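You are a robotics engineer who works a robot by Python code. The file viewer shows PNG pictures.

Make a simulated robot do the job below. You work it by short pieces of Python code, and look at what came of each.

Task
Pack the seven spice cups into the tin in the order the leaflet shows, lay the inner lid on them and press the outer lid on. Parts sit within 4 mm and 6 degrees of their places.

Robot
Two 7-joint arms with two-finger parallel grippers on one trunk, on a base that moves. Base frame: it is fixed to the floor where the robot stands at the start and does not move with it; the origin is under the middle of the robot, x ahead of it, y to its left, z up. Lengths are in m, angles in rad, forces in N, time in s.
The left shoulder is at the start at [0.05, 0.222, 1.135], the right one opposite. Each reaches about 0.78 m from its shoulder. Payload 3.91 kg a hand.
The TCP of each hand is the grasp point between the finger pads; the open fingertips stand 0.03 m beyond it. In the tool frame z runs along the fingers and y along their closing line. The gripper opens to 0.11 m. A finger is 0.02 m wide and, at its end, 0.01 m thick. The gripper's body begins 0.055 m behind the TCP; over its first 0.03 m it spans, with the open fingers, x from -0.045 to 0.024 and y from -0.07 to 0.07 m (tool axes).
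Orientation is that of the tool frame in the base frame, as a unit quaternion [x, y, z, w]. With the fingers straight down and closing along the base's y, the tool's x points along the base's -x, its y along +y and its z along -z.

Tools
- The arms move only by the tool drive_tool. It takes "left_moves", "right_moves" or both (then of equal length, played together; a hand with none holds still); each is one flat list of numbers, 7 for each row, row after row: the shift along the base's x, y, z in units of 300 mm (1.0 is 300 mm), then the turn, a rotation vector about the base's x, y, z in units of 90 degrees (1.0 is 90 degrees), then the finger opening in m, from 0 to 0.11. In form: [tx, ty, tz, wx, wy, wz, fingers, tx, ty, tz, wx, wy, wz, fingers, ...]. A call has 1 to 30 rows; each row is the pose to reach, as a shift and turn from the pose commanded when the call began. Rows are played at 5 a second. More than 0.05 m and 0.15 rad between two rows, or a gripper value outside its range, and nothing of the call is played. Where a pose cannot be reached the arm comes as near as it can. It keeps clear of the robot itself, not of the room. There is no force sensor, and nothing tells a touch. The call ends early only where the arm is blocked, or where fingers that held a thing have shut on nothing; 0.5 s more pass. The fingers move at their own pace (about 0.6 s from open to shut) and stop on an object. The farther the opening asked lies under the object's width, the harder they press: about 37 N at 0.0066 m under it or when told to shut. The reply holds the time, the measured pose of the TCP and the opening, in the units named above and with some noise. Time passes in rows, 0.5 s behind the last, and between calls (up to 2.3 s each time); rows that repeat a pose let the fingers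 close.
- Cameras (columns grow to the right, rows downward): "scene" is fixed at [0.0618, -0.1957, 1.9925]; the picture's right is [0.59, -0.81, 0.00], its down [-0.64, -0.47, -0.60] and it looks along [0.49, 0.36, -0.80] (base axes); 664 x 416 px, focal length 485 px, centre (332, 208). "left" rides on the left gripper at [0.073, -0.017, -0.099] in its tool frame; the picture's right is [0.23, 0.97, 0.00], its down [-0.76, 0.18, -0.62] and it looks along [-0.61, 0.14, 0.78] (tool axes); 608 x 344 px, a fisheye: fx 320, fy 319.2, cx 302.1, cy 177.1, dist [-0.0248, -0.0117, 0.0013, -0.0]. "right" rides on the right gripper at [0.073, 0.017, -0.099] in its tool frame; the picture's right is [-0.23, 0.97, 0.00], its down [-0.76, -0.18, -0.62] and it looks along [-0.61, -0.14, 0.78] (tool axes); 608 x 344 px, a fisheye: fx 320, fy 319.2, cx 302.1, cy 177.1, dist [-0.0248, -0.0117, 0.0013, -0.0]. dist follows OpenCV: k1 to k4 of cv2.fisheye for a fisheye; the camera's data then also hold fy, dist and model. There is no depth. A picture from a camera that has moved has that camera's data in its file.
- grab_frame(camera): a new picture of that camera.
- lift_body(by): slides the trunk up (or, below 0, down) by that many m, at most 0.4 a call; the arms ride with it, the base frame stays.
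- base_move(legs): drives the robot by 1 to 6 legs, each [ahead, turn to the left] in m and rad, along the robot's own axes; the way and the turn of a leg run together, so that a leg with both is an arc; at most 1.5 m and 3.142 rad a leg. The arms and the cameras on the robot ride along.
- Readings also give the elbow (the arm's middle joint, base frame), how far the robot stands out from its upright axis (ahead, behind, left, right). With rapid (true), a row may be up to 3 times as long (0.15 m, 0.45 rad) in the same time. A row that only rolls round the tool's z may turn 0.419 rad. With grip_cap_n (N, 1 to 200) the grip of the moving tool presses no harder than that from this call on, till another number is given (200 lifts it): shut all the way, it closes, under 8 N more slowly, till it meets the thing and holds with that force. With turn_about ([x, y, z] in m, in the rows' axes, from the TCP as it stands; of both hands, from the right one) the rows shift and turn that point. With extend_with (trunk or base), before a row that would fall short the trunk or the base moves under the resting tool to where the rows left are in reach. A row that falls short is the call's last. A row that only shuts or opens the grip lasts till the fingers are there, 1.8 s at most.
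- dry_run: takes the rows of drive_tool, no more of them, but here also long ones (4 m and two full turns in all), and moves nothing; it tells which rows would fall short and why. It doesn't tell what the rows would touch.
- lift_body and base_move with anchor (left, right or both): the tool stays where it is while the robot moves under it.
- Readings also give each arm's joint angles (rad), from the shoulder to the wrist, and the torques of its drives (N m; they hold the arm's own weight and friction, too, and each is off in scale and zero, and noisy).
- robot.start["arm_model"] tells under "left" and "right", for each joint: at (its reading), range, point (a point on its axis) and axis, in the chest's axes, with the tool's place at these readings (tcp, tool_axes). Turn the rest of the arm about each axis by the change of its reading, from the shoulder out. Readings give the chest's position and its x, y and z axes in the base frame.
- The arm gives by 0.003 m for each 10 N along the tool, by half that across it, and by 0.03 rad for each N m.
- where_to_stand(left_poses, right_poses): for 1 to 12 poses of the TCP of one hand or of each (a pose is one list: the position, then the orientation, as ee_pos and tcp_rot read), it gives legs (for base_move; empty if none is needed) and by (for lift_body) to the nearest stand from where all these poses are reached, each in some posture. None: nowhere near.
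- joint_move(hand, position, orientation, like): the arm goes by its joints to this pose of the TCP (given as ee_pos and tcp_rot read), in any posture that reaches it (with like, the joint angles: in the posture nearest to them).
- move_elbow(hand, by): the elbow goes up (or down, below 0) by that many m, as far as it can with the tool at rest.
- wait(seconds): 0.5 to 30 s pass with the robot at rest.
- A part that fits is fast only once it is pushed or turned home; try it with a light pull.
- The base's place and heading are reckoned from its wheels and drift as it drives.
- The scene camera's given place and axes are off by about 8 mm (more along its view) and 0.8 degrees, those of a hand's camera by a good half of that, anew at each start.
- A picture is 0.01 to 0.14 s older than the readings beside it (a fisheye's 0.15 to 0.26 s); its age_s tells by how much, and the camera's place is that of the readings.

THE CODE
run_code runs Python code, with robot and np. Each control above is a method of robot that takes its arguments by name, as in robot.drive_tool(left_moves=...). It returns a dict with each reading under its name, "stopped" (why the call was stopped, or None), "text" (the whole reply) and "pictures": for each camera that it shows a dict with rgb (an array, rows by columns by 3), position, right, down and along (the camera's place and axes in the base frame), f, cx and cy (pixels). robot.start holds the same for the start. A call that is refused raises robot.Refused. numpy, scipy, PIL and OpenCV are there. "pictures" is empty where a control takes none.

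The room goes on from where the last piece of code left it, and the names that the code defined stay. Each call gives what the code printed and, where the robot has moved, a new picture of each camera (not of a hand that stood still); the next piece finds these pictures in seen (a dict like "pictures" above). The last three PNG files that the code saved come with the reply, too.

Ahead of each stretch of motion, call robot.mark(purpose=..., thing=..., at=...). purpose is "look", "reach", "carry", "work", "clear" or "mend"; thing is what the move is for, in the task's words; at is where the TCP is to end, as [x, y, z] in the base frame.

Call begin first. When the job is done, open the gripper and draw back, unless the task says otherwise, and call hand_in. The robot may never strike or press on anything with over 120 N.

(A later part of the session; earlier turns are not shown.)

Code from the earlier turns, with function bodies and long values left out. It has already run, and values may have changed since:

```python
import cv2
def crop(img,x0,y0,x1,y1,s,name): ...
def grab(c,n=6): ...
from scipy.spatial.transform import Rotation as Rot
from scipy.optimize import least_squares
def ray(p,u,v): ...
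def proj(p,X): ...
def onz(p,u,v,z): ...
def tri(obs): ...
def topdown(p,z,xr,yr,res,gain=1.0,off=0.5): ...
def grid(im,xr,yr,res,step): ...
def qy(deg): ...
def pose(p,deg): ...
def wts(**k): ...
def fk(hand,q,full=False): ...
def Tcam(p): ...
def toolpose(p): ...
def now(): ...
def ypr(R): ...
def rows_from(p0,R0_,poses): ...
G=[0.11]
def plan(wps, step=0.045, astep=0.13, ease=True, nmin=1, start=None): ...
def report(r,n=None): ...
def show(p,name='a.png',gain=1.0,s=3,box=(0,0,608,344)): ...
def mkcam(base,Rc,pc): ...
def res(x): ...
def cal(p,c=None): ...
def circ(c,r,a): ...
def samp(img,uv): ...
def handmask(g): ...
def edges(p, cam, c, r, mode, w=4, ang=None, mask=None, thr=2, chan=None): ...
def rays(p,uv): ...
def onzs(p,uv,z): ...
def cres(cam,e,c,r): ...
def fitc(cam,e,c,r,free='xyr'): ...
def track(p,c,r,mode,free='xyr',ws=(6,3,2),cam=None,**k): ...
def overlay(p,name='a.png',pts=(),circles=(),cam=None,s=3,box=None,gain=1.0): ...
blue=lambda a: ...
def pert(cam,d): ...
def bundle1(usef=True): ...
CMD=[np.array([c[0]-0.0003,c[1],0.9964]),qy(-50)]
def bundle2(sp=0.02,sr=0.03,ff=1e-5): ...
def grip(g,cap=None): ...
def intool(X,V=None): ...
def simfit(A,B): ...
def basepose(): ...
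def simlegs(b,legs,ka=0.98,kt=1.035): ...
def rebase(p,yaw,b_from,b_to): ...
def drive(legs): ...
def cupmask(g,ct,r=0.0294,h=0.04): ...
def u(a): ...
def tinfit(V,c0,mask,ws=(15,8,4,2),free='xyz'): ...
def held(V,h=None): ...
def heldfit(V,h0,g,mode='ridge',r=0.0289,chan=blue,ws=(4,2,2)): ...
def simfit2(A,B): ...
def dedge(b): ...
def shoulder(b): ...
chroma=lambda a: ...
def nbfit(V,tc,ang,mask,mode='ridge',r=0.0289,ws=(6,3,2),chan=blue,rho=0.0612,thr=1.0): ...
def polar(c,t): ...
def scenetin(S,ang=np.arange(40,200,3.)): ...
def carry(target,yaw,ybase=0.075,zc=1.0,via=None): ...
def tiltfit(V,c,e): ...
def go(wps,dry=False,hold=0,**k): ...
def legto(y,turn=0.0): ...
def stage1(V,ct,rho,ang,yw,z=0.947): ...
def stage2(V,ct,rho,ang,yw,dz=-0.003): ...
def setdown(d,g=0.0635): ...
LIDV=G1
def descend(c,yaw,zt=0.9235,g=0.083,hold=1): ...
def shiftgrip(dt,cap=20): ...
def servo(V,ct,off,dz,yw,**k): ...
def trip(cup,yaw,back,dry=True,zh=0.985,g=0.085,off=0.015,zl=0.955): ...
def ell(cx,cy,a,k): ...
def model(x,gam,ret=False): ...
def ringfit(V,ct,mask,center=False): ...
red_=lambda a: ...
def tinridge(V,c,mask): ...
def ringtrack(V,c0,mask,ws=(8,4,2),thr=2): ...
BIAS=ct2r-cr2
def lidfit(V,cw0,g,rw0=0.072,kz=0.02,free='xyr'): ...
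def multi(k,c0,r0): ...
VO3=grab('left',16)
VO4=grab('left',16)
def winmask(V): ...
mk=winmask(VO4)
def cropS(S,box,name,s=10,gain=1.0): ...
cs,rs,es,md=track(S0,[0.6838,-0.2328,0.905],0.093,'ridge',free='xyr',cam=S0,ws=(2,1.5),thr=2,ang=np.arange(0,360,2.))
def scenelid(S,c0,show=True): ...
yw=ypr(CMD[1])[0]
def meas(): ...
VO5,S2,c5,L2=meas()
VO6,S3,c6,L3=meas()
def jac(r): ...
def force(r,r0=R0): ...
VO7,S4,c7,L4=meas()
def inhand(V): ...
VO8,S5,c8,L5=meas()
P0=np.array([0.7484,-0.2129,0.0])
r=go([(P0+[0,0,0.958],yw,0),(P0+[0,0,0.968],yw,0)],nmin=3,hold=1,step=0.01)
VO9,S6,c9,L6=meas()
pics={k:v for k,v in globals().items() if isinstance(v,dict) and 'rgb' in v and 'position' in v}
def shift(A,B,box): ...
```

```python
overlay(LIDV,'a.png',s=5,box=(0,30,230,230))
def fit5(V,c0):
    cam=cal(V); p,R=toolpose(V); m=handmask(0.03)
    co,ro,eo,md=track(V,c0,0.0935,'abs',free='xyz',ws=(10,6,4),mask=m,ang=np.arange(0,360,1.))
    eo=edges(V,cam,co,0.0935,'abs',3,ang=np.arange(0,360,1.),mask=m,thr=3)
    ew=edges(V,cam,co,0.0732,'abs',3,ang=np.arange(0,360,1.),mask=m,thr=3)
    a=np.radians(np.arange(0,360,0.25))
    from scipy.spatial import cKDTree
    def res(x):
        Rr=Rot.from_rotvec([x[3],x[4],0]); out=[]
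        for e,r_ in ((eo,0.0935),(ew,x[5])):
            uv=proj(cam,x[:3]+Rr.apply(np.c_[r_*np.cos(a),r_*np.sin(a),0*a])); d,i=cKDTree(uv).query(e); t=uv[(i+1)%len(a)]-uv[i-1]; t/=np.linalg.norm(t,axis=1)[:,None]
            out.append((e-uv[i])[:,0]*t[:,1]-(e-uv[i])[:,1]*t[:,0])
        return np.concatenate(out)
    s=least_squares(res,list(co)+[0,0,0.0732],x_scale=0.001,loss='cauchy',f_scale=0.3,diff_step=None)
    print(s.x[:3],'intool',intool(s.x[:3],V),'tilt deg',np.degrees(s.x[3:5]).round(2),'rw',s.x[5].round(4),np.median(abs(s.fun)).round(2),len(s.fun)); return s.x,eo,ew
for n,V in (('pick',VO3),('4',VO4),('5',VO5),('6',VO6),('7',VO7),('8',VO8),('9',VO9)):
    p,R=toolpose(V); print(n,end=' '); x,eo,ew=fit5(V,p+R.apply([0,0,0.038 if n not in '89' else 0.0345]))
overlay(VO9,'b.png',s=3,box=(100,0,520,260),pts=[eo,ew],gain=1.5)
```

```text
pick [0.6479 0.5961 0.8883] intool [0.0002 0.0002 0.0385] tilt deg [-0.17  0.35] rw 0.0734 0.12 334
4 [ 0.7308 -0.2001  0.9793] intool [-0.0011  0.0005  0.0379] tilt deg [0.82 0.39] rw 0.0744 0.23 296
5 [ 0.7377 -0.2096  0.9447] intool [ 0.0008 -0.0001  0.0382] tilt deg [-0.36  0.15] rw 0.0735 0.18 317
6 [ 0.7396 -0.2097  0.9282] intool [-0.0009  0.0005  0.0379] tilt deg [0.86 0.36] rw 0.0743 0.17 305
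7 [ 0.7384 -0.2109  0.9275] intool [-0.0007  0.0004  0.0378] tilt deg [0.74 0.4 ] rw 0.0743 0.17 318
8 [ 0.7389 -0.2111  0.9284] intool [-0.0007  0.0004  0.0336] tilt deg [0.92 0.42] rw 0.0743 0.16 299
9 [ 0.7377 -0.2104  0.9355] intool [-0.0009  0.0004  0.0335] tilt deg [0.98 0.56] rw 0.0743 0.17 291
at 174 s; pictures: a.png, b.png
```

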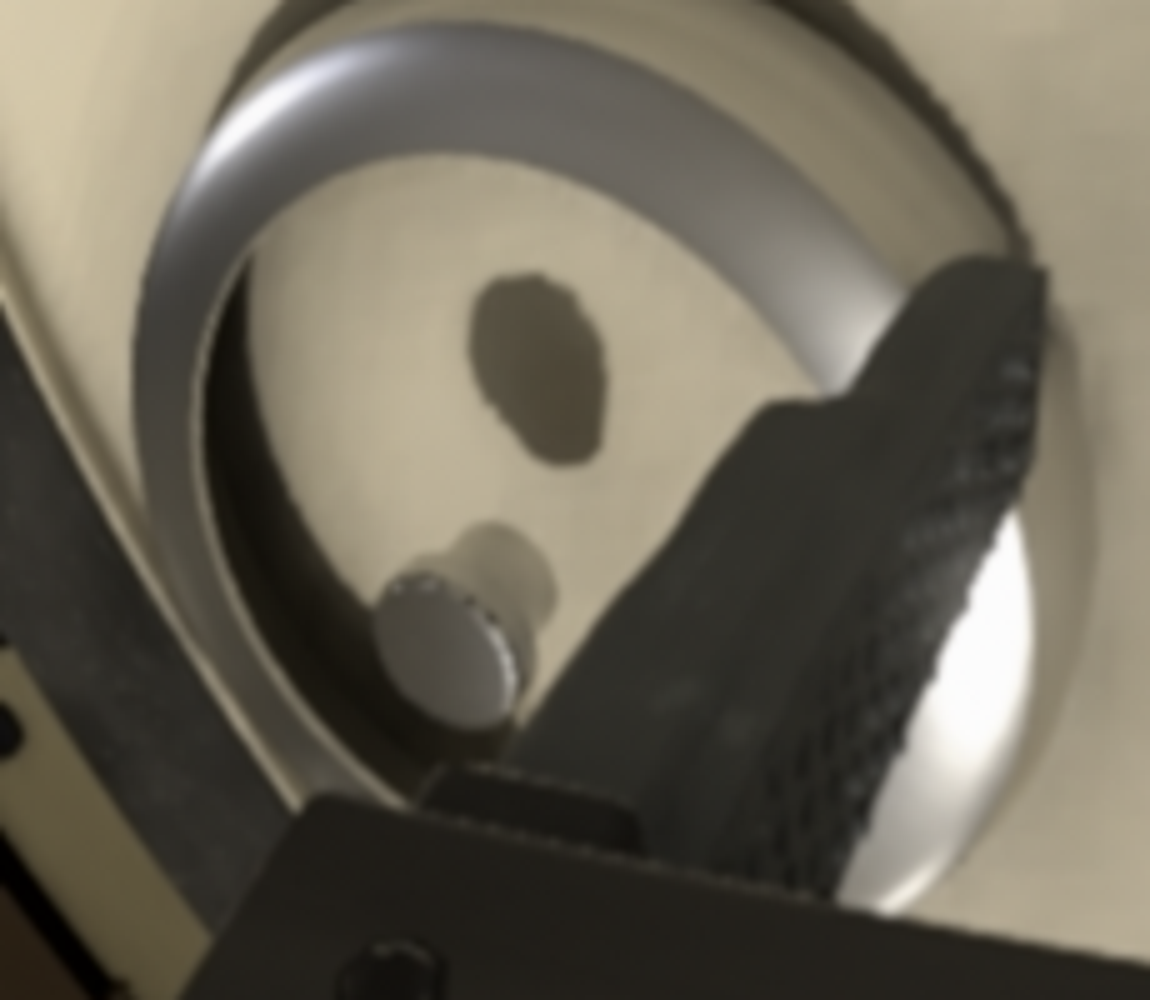

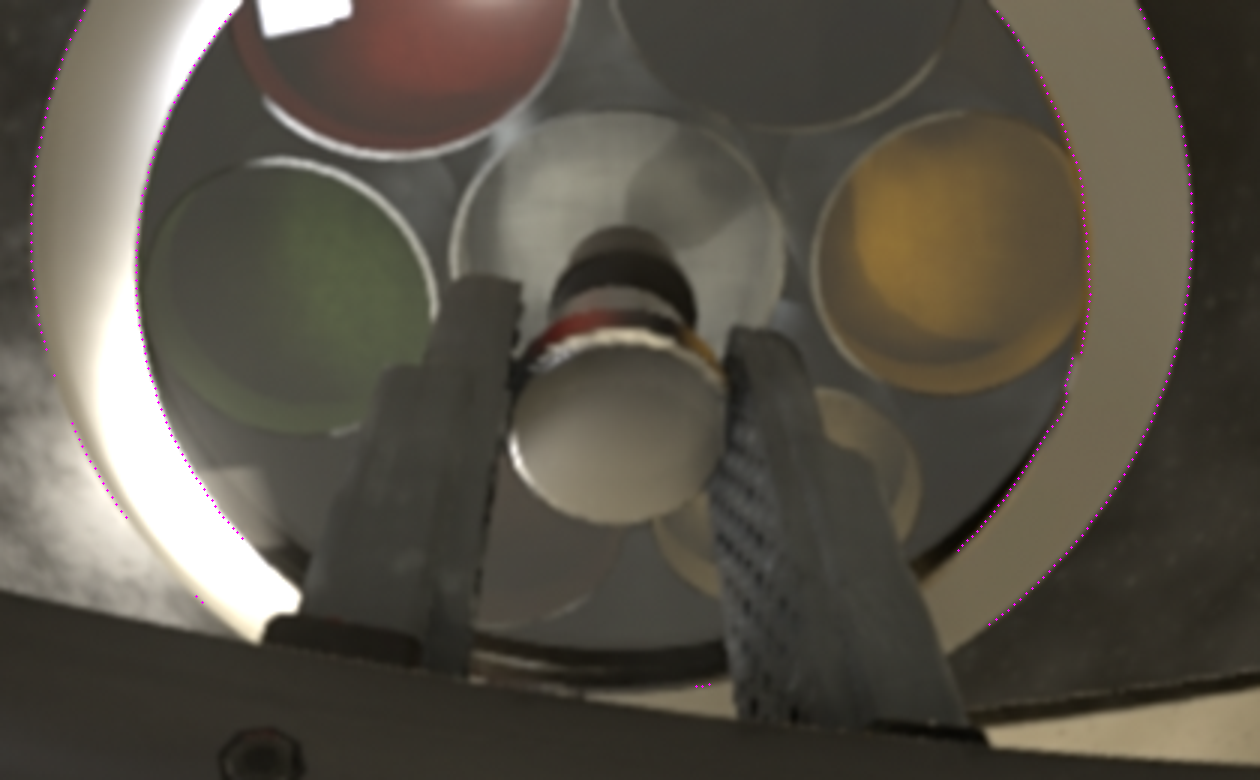

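```python
HC=np.array([0.0004,0,0.0588])
robot.mark(purpose='work',thing='outer lid',at=[0.738,-0.210,0.981])
r=go([(P0+[0,0,0.981],yw,0)],nmin=2,hold=1,step=0.01); force(r); RU=r
def meas2():
    V=grab('left',16); S=grab('scene',20); h=held(V); p,R=toolpose(V)
    cr,er=ringtrack(V,np.array([h[0],h[1],0.912]),mk,ws=(8,4,2)); c=cr+BIAS
    co,ro,eo,md=track(V,p+R.apply([0.0005,0,0.033]),0.0935,'down',free='xyz',ws=(10,5,3,2),mask=handmask(0.03),ang=np.arange(0,360,1.))
    print('lid in hand',intool(co,V),round(md,2),len(eo),' TOP vs TIN',co-c)
    cw,rw,ew,md=track(S,[cs[0],cs[1],0.905+co[2]-c[2]+0.001],0.0733,'up',free='xy',cam=S,ws=(3,2,1.5),thr=4,ang=np.arange(35,310,2.))
    cw2,_,f=fitc(S,ew,np.array([cs[0],cw[1],cw[2]]),0.0733,'yz')
    print('scene off',cw-cs,' or',cw2-cs,'cups',shift(S3,S,(488,331,520,343)))
    overlay(V,'a.png',s=3,box=(100,0,520,260),pts=[er,eo],gain=1.5)
    return V,S
VO10,S7=meas2()
```

```text
rows 3 stopped None t 175.1 pos [ 0.7367 -0.2088  0.9841] read [0.7368, -0.2084, 0.9834] ypr [-99.95  -0.18  -0.04] grip 0.029
  q [0.759, 1.504, -0.583, 1.511, 1.513, -1.742, -0.297] tq [6.74, 10.92, 7.22, -0.19, 0.14, 0.06, -0.09] elbow [0.6819, 0.0699, 1.124] base [0.158, 0.1051, -1.476] chest z 1.1346
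  cmd [ 0.7484 -0.2129  0.981 ] [-99.62   0.     0.  ]
force by hand (chest axes) [-2.5  1.4  0. ] res [-0.53  0.32  0.3   0.18  0.33  0.54 -0.08]
  ring [ 0.7373 -0.2099  0.915 ] 0.21 311
lid in hand [ 0.0004 -0.0004  0.0339] 0.1 114  TOP vs TIN [-0.001   0.0014  0.035 ]
scene off [0.0006 0.0016 0.036 ]  or [0.     0.0016 0.0372] cups (0.953, array([-0.1425, -0.0235], dtype=float32))
at 175 s; pictures: scene, left, a.png
```

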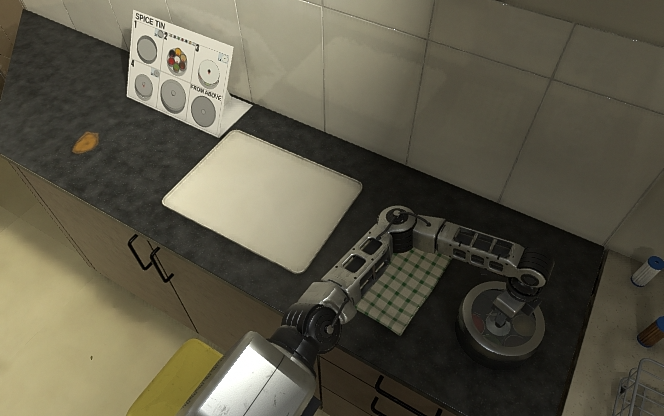

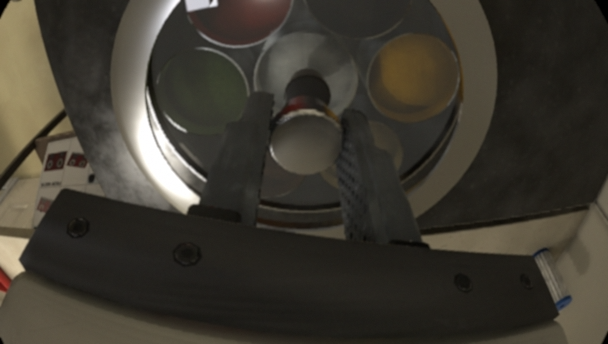

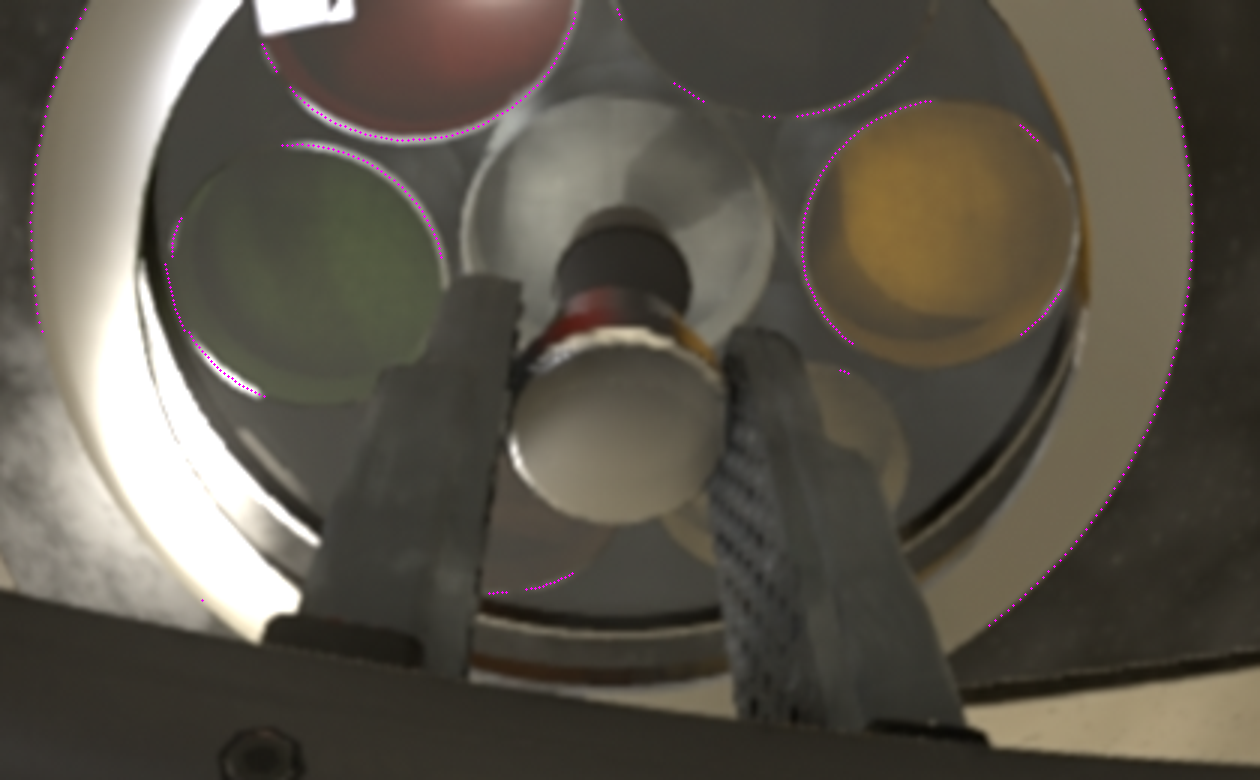

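```python
P0=P0+[0.0004,-0.001,0]
robot.mark(purpose='work',thing='outer lid',at=[0.738,-0.210,0.960])
r=go([(P0+[0,0,0.972],yw,0),(P0+[0,0,0.958],yw,0)],nmin=3,hold=2,step=0.007); force(r)
VO11,S8=meas2()
```

```text
rows 7 stopped None t 176.6 pos [ 0.7385 -0.2107  0.9623] read [0.7377, -0.2089, 0.9613] ypr [-100.04   -0.27    0.2 ] grip 0.029
  q [0.71, 1.513, -0.611, 1.515, 1.52, -1.663, -0.297] tq [6.5, 9.59, 6.02, -0.34, 0.18, -0.24, -0.04] elbow [0.6845, 0.0712, 1.1247] base [0.158, 0.1051, -1.476] chest z 1.1353
  cmd [ 0.7488 -0.2139  0.958 ] [-99.62   0.     0.  ]
force by hand (chest axes) [-1.7  0.8 -2.8] res [ 0.05  0.06 -0.1  -0.1   0.25  0.11 -0.03]
  ring [ 0.7383 -0.21    0.9118] 0.19 255
lid in hand [ 0.0004 -0.0002  0.0337] 0.11 121  TOP vs TIN [ 0.0001 -0.0005  0.0165]
scene off [0.0003 0.0008 0.0175]  or [0.     0.0008 0.0179] cups (0.958, array([-0.1891,  0.0794], dtype=float32))
at 177 s; pictures: scene, left, a.png
```

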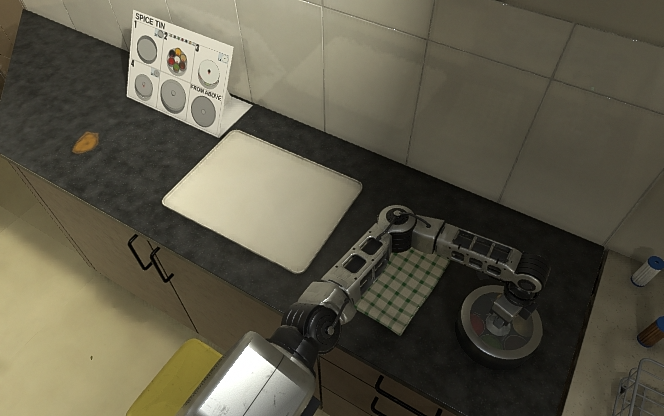

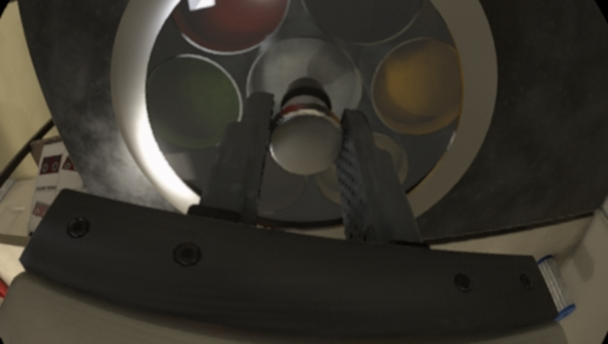

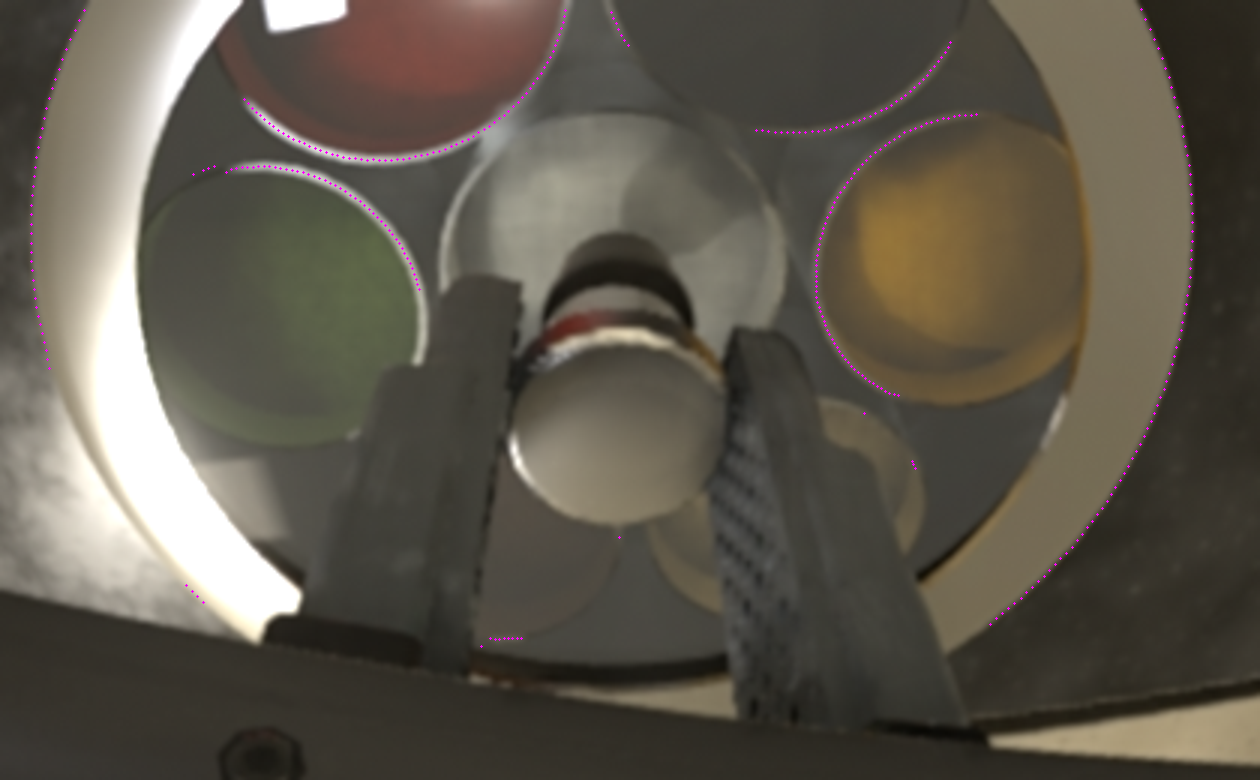

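```python
def rel(V):
    h=held(V); p,R=toolpose(V); cr,er=ringtrack(V,np.array([h[0],h[1],0.912]),mk,ws=(8,4,2)); c=cr+BIAS
    co,ro,eo,md=track(V,p+R.apply([0.0005,0,0.035]),0.0935,'down',free='xyz',ws=(10,5,3,2),mask=handmask(0.03),ang=np.arange(0,360,1.)); return co-c
for V in (VO6,VO7,VO8,VO9,VO11): print(rel(V))
r=go([(P0+[0.002,-0.0015,0.926],yw,0)],nmin=4,hold=2,step=0.007); force(r)
VO12,S9=meas2()
```

```text
ring [ 0.739  -0.2084  0.9104] 0.44 256
[ 0.0002 -0.0003  0.0173]
  ring [ 0.7376 -0.2093  0.9116] 0.3 265
[ 0.0004 -0.0006  0.0153]
  ring [ 0.738  -0.2093  0.9127] 0.38 268
[ 0.0004 -0.0007  0.0151]
  ring [ 0.7381 -0.2097  0.9125] 0.18 248
[-0.0009  0.0006  0.0224]
  ring [ 0.7383 -0.21    0.9118] 0.19 255
[ 0.0001 -0.0005  0.0165]
rows 8 stopped None t 178.3 pos [ 0.7391 -0.2111  0.9614] read [0.7384, -0.21, 0.961] ypr [-99.85  -0.85   0.37] grip 0.029
  q [0.698, 1.504, -0.611, 1.492, 1.518, -1.642, -0.314] tq [-9.43, -4.62, -10.55, -1.75, -0.75, 1.79, 0.11] elbow [0.6808, 0.0723, 1.1215] base [0.158, 0.1052, -1.474] chest z 1.1359
  cmd [ 0.7508 -0.2154  0.926 ] [-99.62   0.     0.  ]
force by hand (chest axes) [  7.2   5.  -59. ] res [ 0.58  0.35 -0.93  0.35  0.12  0.55  0.12]
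  ring [ 0.7387 -0.2106  0.9122] 0.3 265
lid in hand [ 0.0006 -0.0002  0.0335] 0.1 120  TOP vs TIN [ 0.0004 -0.0005  0.0154]
scene off [0.0003 0.0007 0.0164]  or [0.     0.0008 0.0169] cups (0.966, array([-0.2698,  0.0122], dtype=float32))
at 178 s; pictures: scene, right, a.png
```

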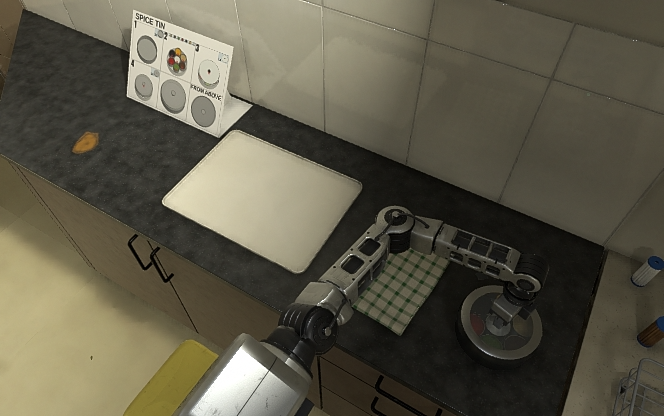

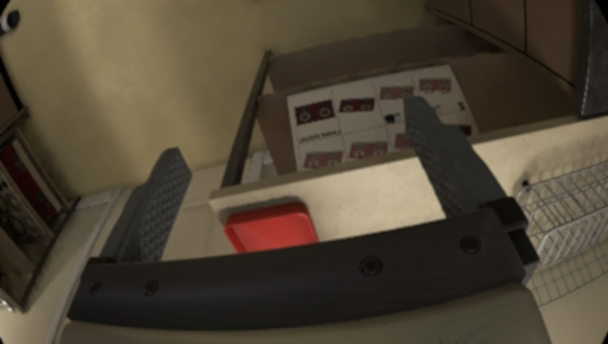

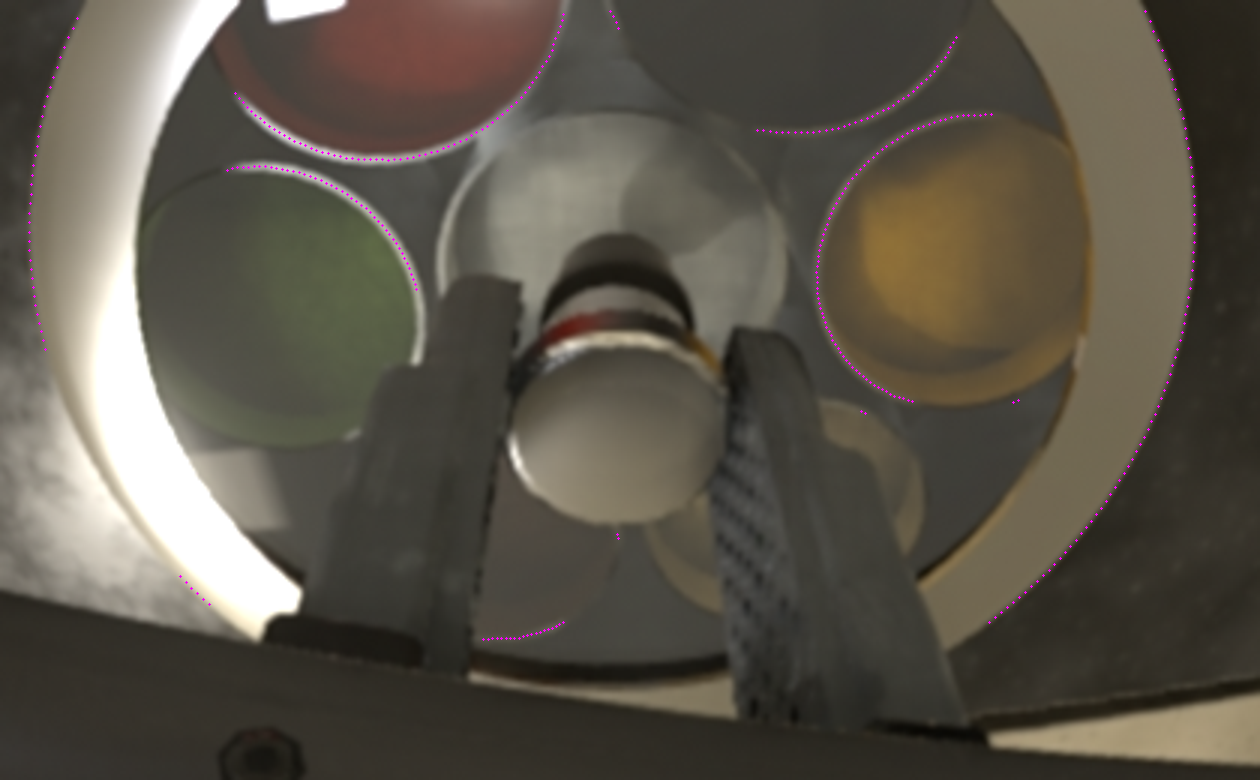

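```python
r=go([(P0+[0,0,0.954],yw,0),(P0+[0,0,0.9585],yw,0),(P0+[0,0,0.9612],yw,0)],nmin=3,hold=3,step=0.008); force(r); force(r,RU)
VO13,S10=meas2()
```

```text
rows 9 stopped None t 180.2 pos [ 0.7383 -0.2101  0.961 ] read [0.7387, -0.2103, 0.9612] ypr [-99.88  -0.13   0.12] grip 0.029
  q [0.705, 1.511, -0.604, 1.515, 1.517, -1.667, -0.297] tq [9.95, 12.13, 9.86, -0.75, -0.01, 0.16, -0.11] elbow [0.6803, 0.0759, 1.1239] base [0.158, 0.1051, -1.476] chest z 1.1355
  cmd [ 0.7488 -0.2139  0.9612] [-99.62   0.     0.  ]
force by hand (chest axes) [0.7 2.6 7.4] res [-0.18 -0.01  0.21 -0.28  0.4   0.03 -0.1 ]
force by hand (chest axes) [3.2 1.2 7.2] res [ 0.35 -0.32 -0.08 -0.46  0.07 -0.52 -0.02]
  ring [ 0.7379 -0.2094  0.9119] 0.26 265
lid in hand [ 0.0003 -0.0002  0.0335] 0.1 119  TOP vs TIN [ 0.0003 -0.0006  0.0152]
scene off [0.0008 0.0007 0.0162]  or [0.     0.0008 0.0176] cups (0.963, array([-0.1307, -0.0232], dtype=float32))
at 180 s; pictures: scene, right, a.png
```

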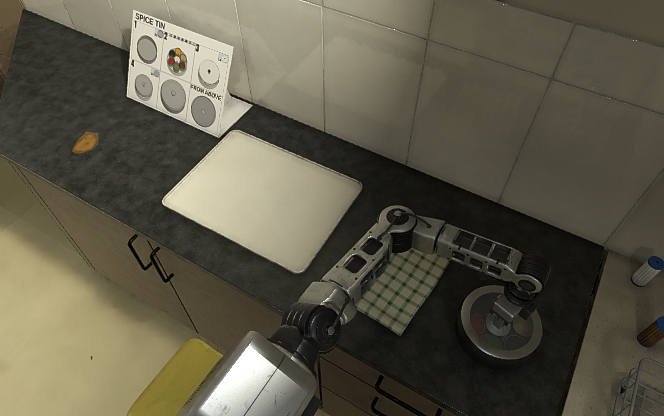

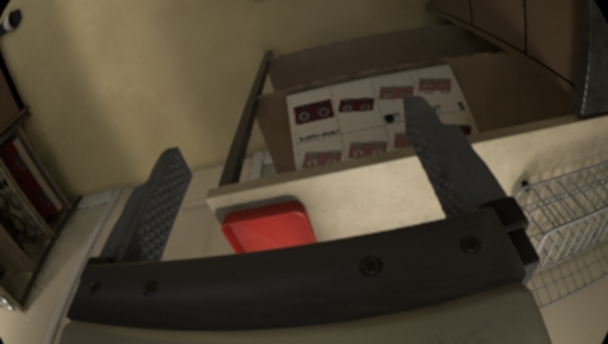

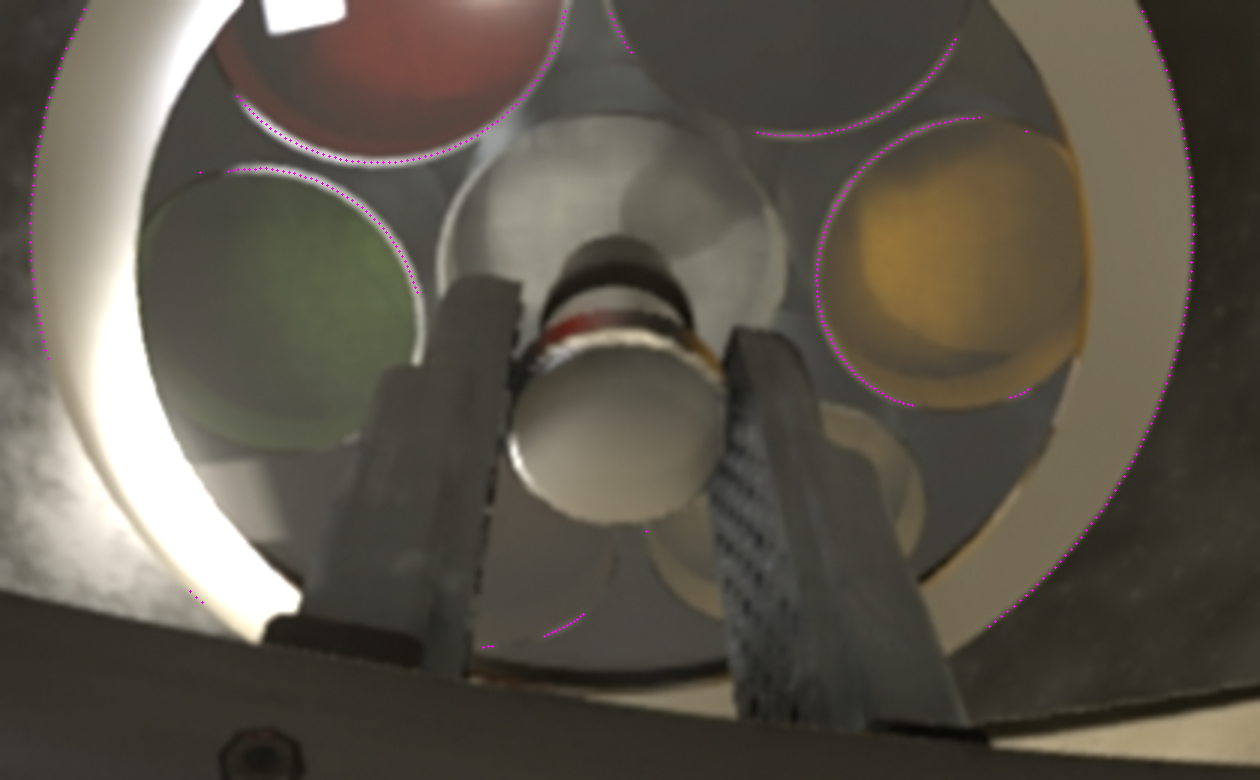

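```python
robot.mark(purpose='clear',thing='outer lid',at=[0.725,-0.19,1.06])
rows=[0,0,-0.0015/0.3,0,0,0,0.03, 0,0,-0.0015/0.3,0,0,0,0.06]
r=robot.drive_tool(left_moves=rows); CMD[0]=CMD[0]+[0,0,-0.0015]; G[0]=0.06; report(r)
assert r['left_grip_width']>0.045
go([(P0+[0,0,1.0],yw,0.06),(P0+[-0.013,0.02,1.06],yw,0.085)],hold=1)
VF=grab('left',16); SF=grab('scene',24)
overlay(VF,'a.png',s=4,box=(170,0,470,220),gain=1.6); cropS(SF,(445,265,555,375),'s.png',gain=2)
```

```text
rows None stopped None t 181.7 pos [ 0.7377 -0.2105  0.961 ] read [0.7382, -0.2102, 0.9612] ypr [-99.87  -0.02   0.15] grip 0.0599
  q [0.707, 1.508, -0.602, 1.513, 1.515, -1.67, -0.297] tq [6.37, 10.59, 6.46, -0.05, 0.11, 0.07, -0.03] elbow [0.6819, 0.0703, 1.1255] base [0.158, 0.1051, -1.476] chest z 1.1359
rows 5 stopped None t 182.8 pos [ 0.7245 -0.1897  1.0607] read [0.7238, -0.1882, 1.0606] ypr [-99.93  -0.3    0.08] grip 0.0854
  q [0.89, 1.513, -0.464, 1.562, 1.525, -1.991, -0.255] tq [5.73, 8.24, 6.08, -0.1, 0.08, 0.0, -0.03] elbow [0.683, 0.0711, 1.1338] base [0.158, 0.1051, -1.476] chest z 1.1358
  cmd [ 0.7358 -0.1939  1.06  ] [-99.62   0.     0.  ]
at 183 s; pictures: scene, left, a.png, s.png
```

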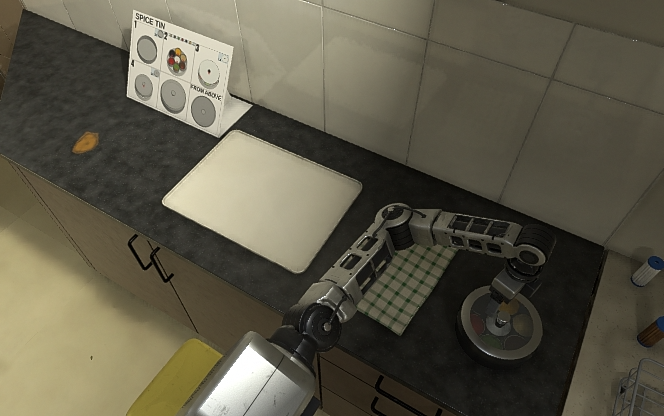

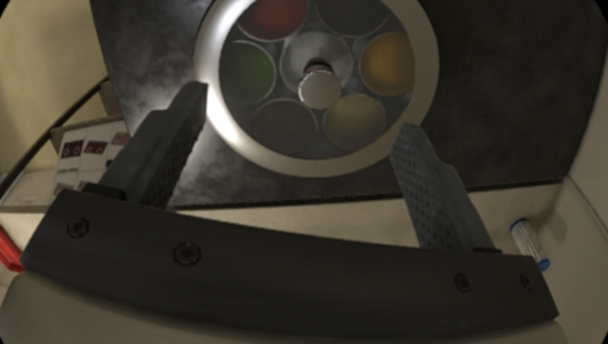

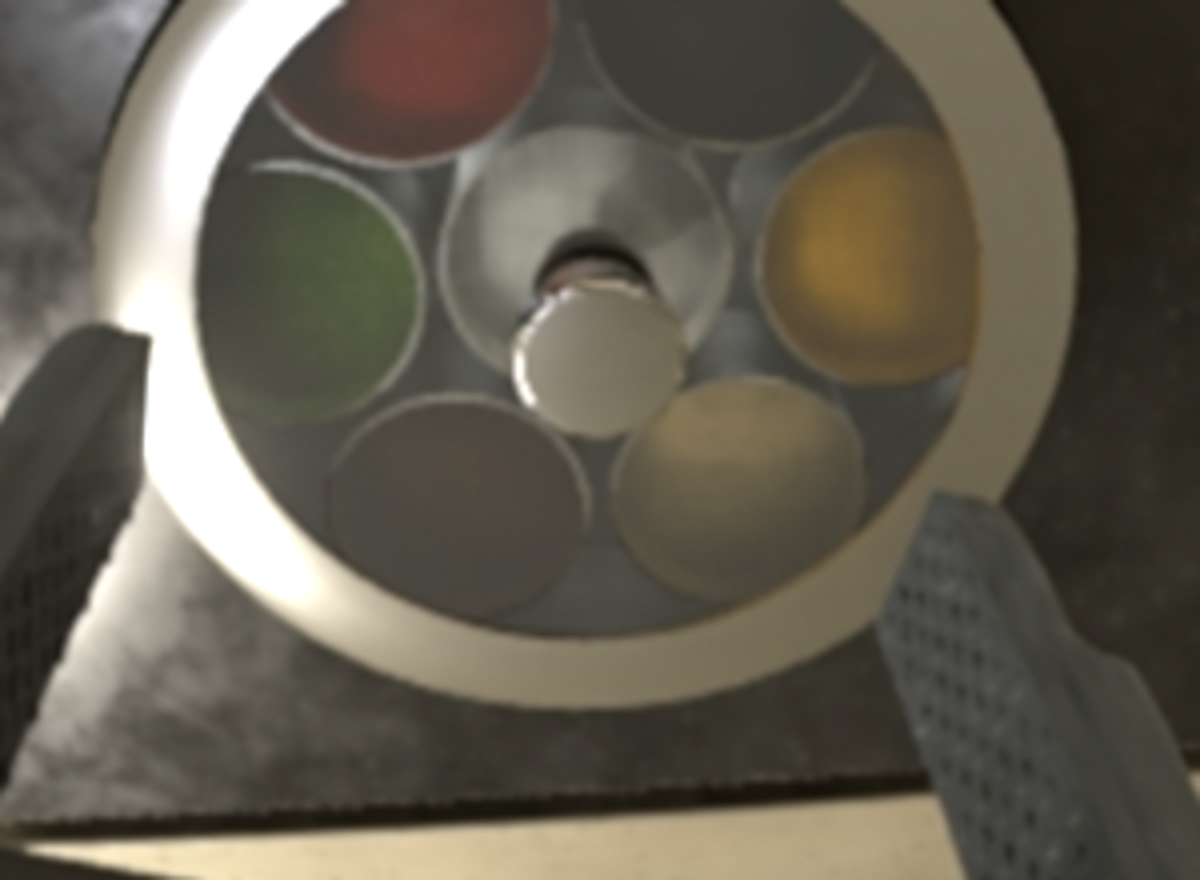

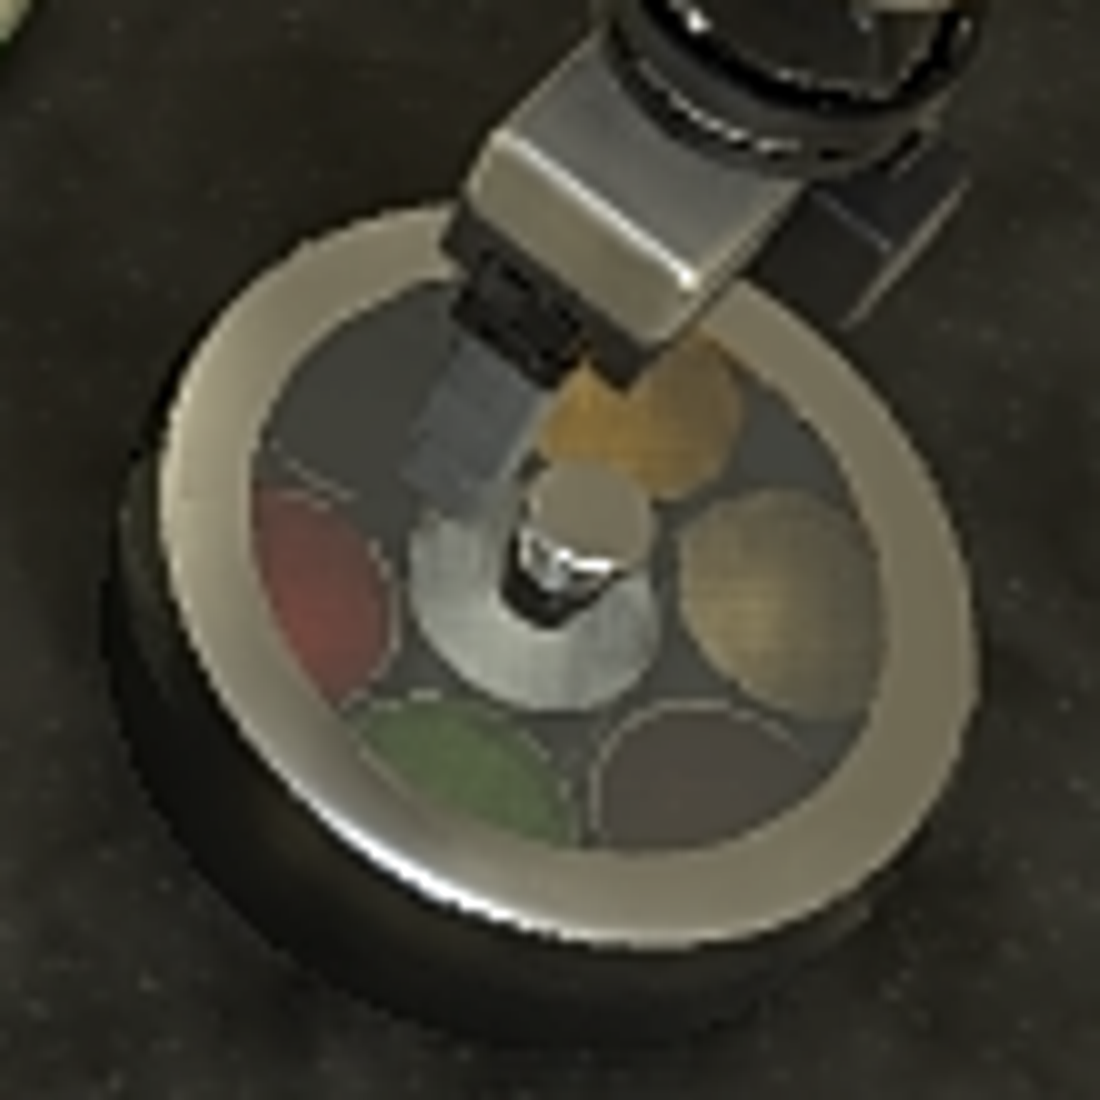

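```python
for n,Sx in (('rest 3N',S8),('pressed',S9),('pulled',S10),('final',SF)):
    cw,rw,ew,md=track(Sx,[cs[0],cs[1],0.922],0.0733,'up',free='xy',cam=Sx,ws=(3,2,1.5),thr=4,ang=np.arange(60,305,1.5))
    co,ro,eo,md=track(Sx,[cs[0],cs[1],0.922],0.0936,'down',free='xy',cam=Sx,ws=(2,1.5),thr=4,ang=np.r_[np.arange(55,85,1.),np.arange(130,265,1.),np.arange(275,308,1.)])
    print(n,((cw-cs)*1000).round(2),((co-cs)*1000).round(2))
m=handmask(0.085); cam=cal(VF); mm=np.ones_like(m); cv2.fillPoly(mm,[proj(cam,circ(np.array([0.738,-0.21,0.928]),0.068,np.arange(0,360,3.))).astype(np.int32)],0); cv2.circle(mm,(320,88),25,1,-1)
co,ro,eo,md=track(VF,[0.738,-0.209,0.930],0.0935,'down',free='xyz',ws=(12,6,3,2),mask=m,ang=np.arange(0,360,1.))
cr,er=ringtrack(VF,co-[0,0,0.0155],m|mm,ws=(5,3,2)); print('top vs tin',co-cr-BIAS,md,len(eo))
overlay(VF,'a.png',s=4,box=(170,0,470,220),gain=1.6,pts=[eo,er])
```

```text
rest 3N [ 0.53  0.83 17.  ] [-0.32  0.86 17.  ]
pressed [-0.    0.78 17.  ] [-0.83  0.88 17.  ]
pulled [ 0.45  0.8  17.  ] [-0.49  0.85 17.  ]
final [ 0.42  0.53 17.  ] [-0.65  0.6  17.  ]
  ring [ 0.7352 -0.2076  0.9152] 0.2 429
top vs tin [ 0.0004 -0.0005  0.0154] 0.1021954548981815 202
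at 183 s; pictures: a.png
```

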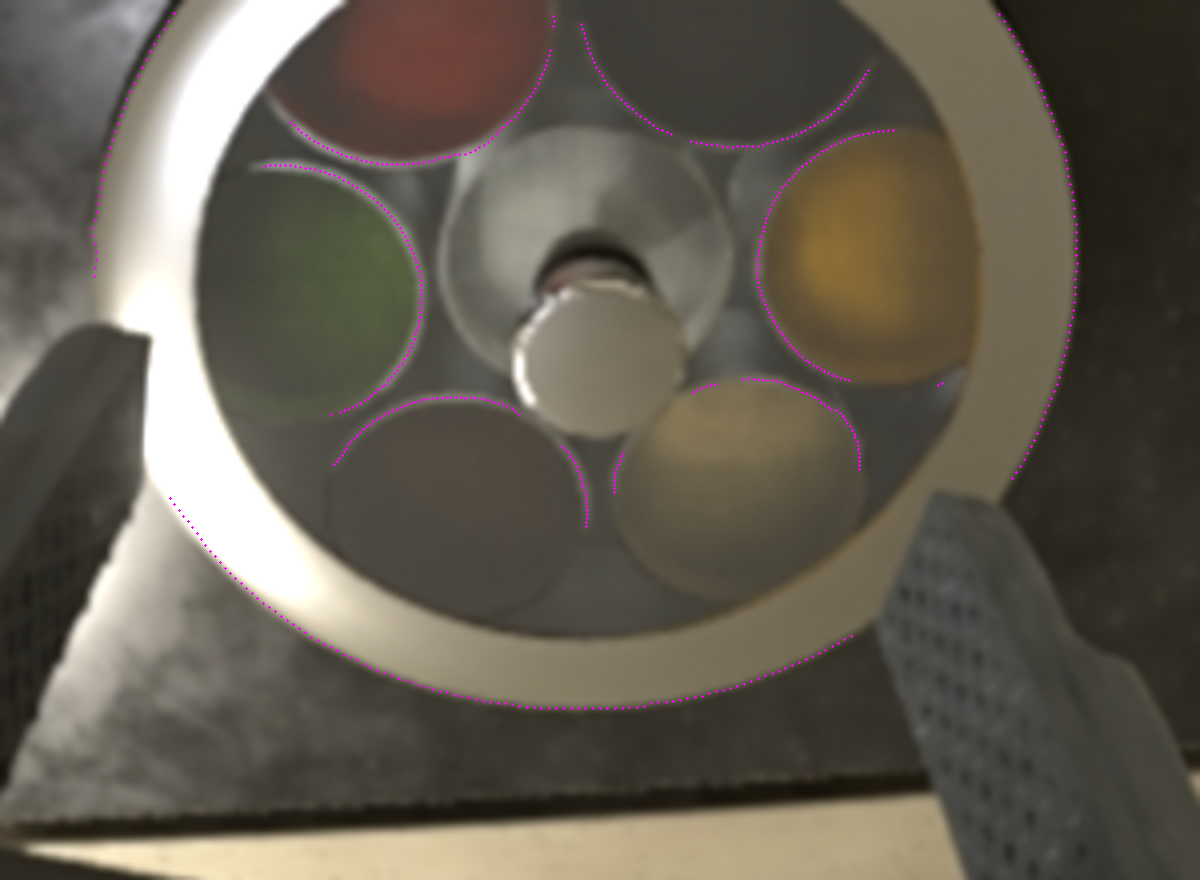

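Request:
hand_in()

```text
Handed in.
```

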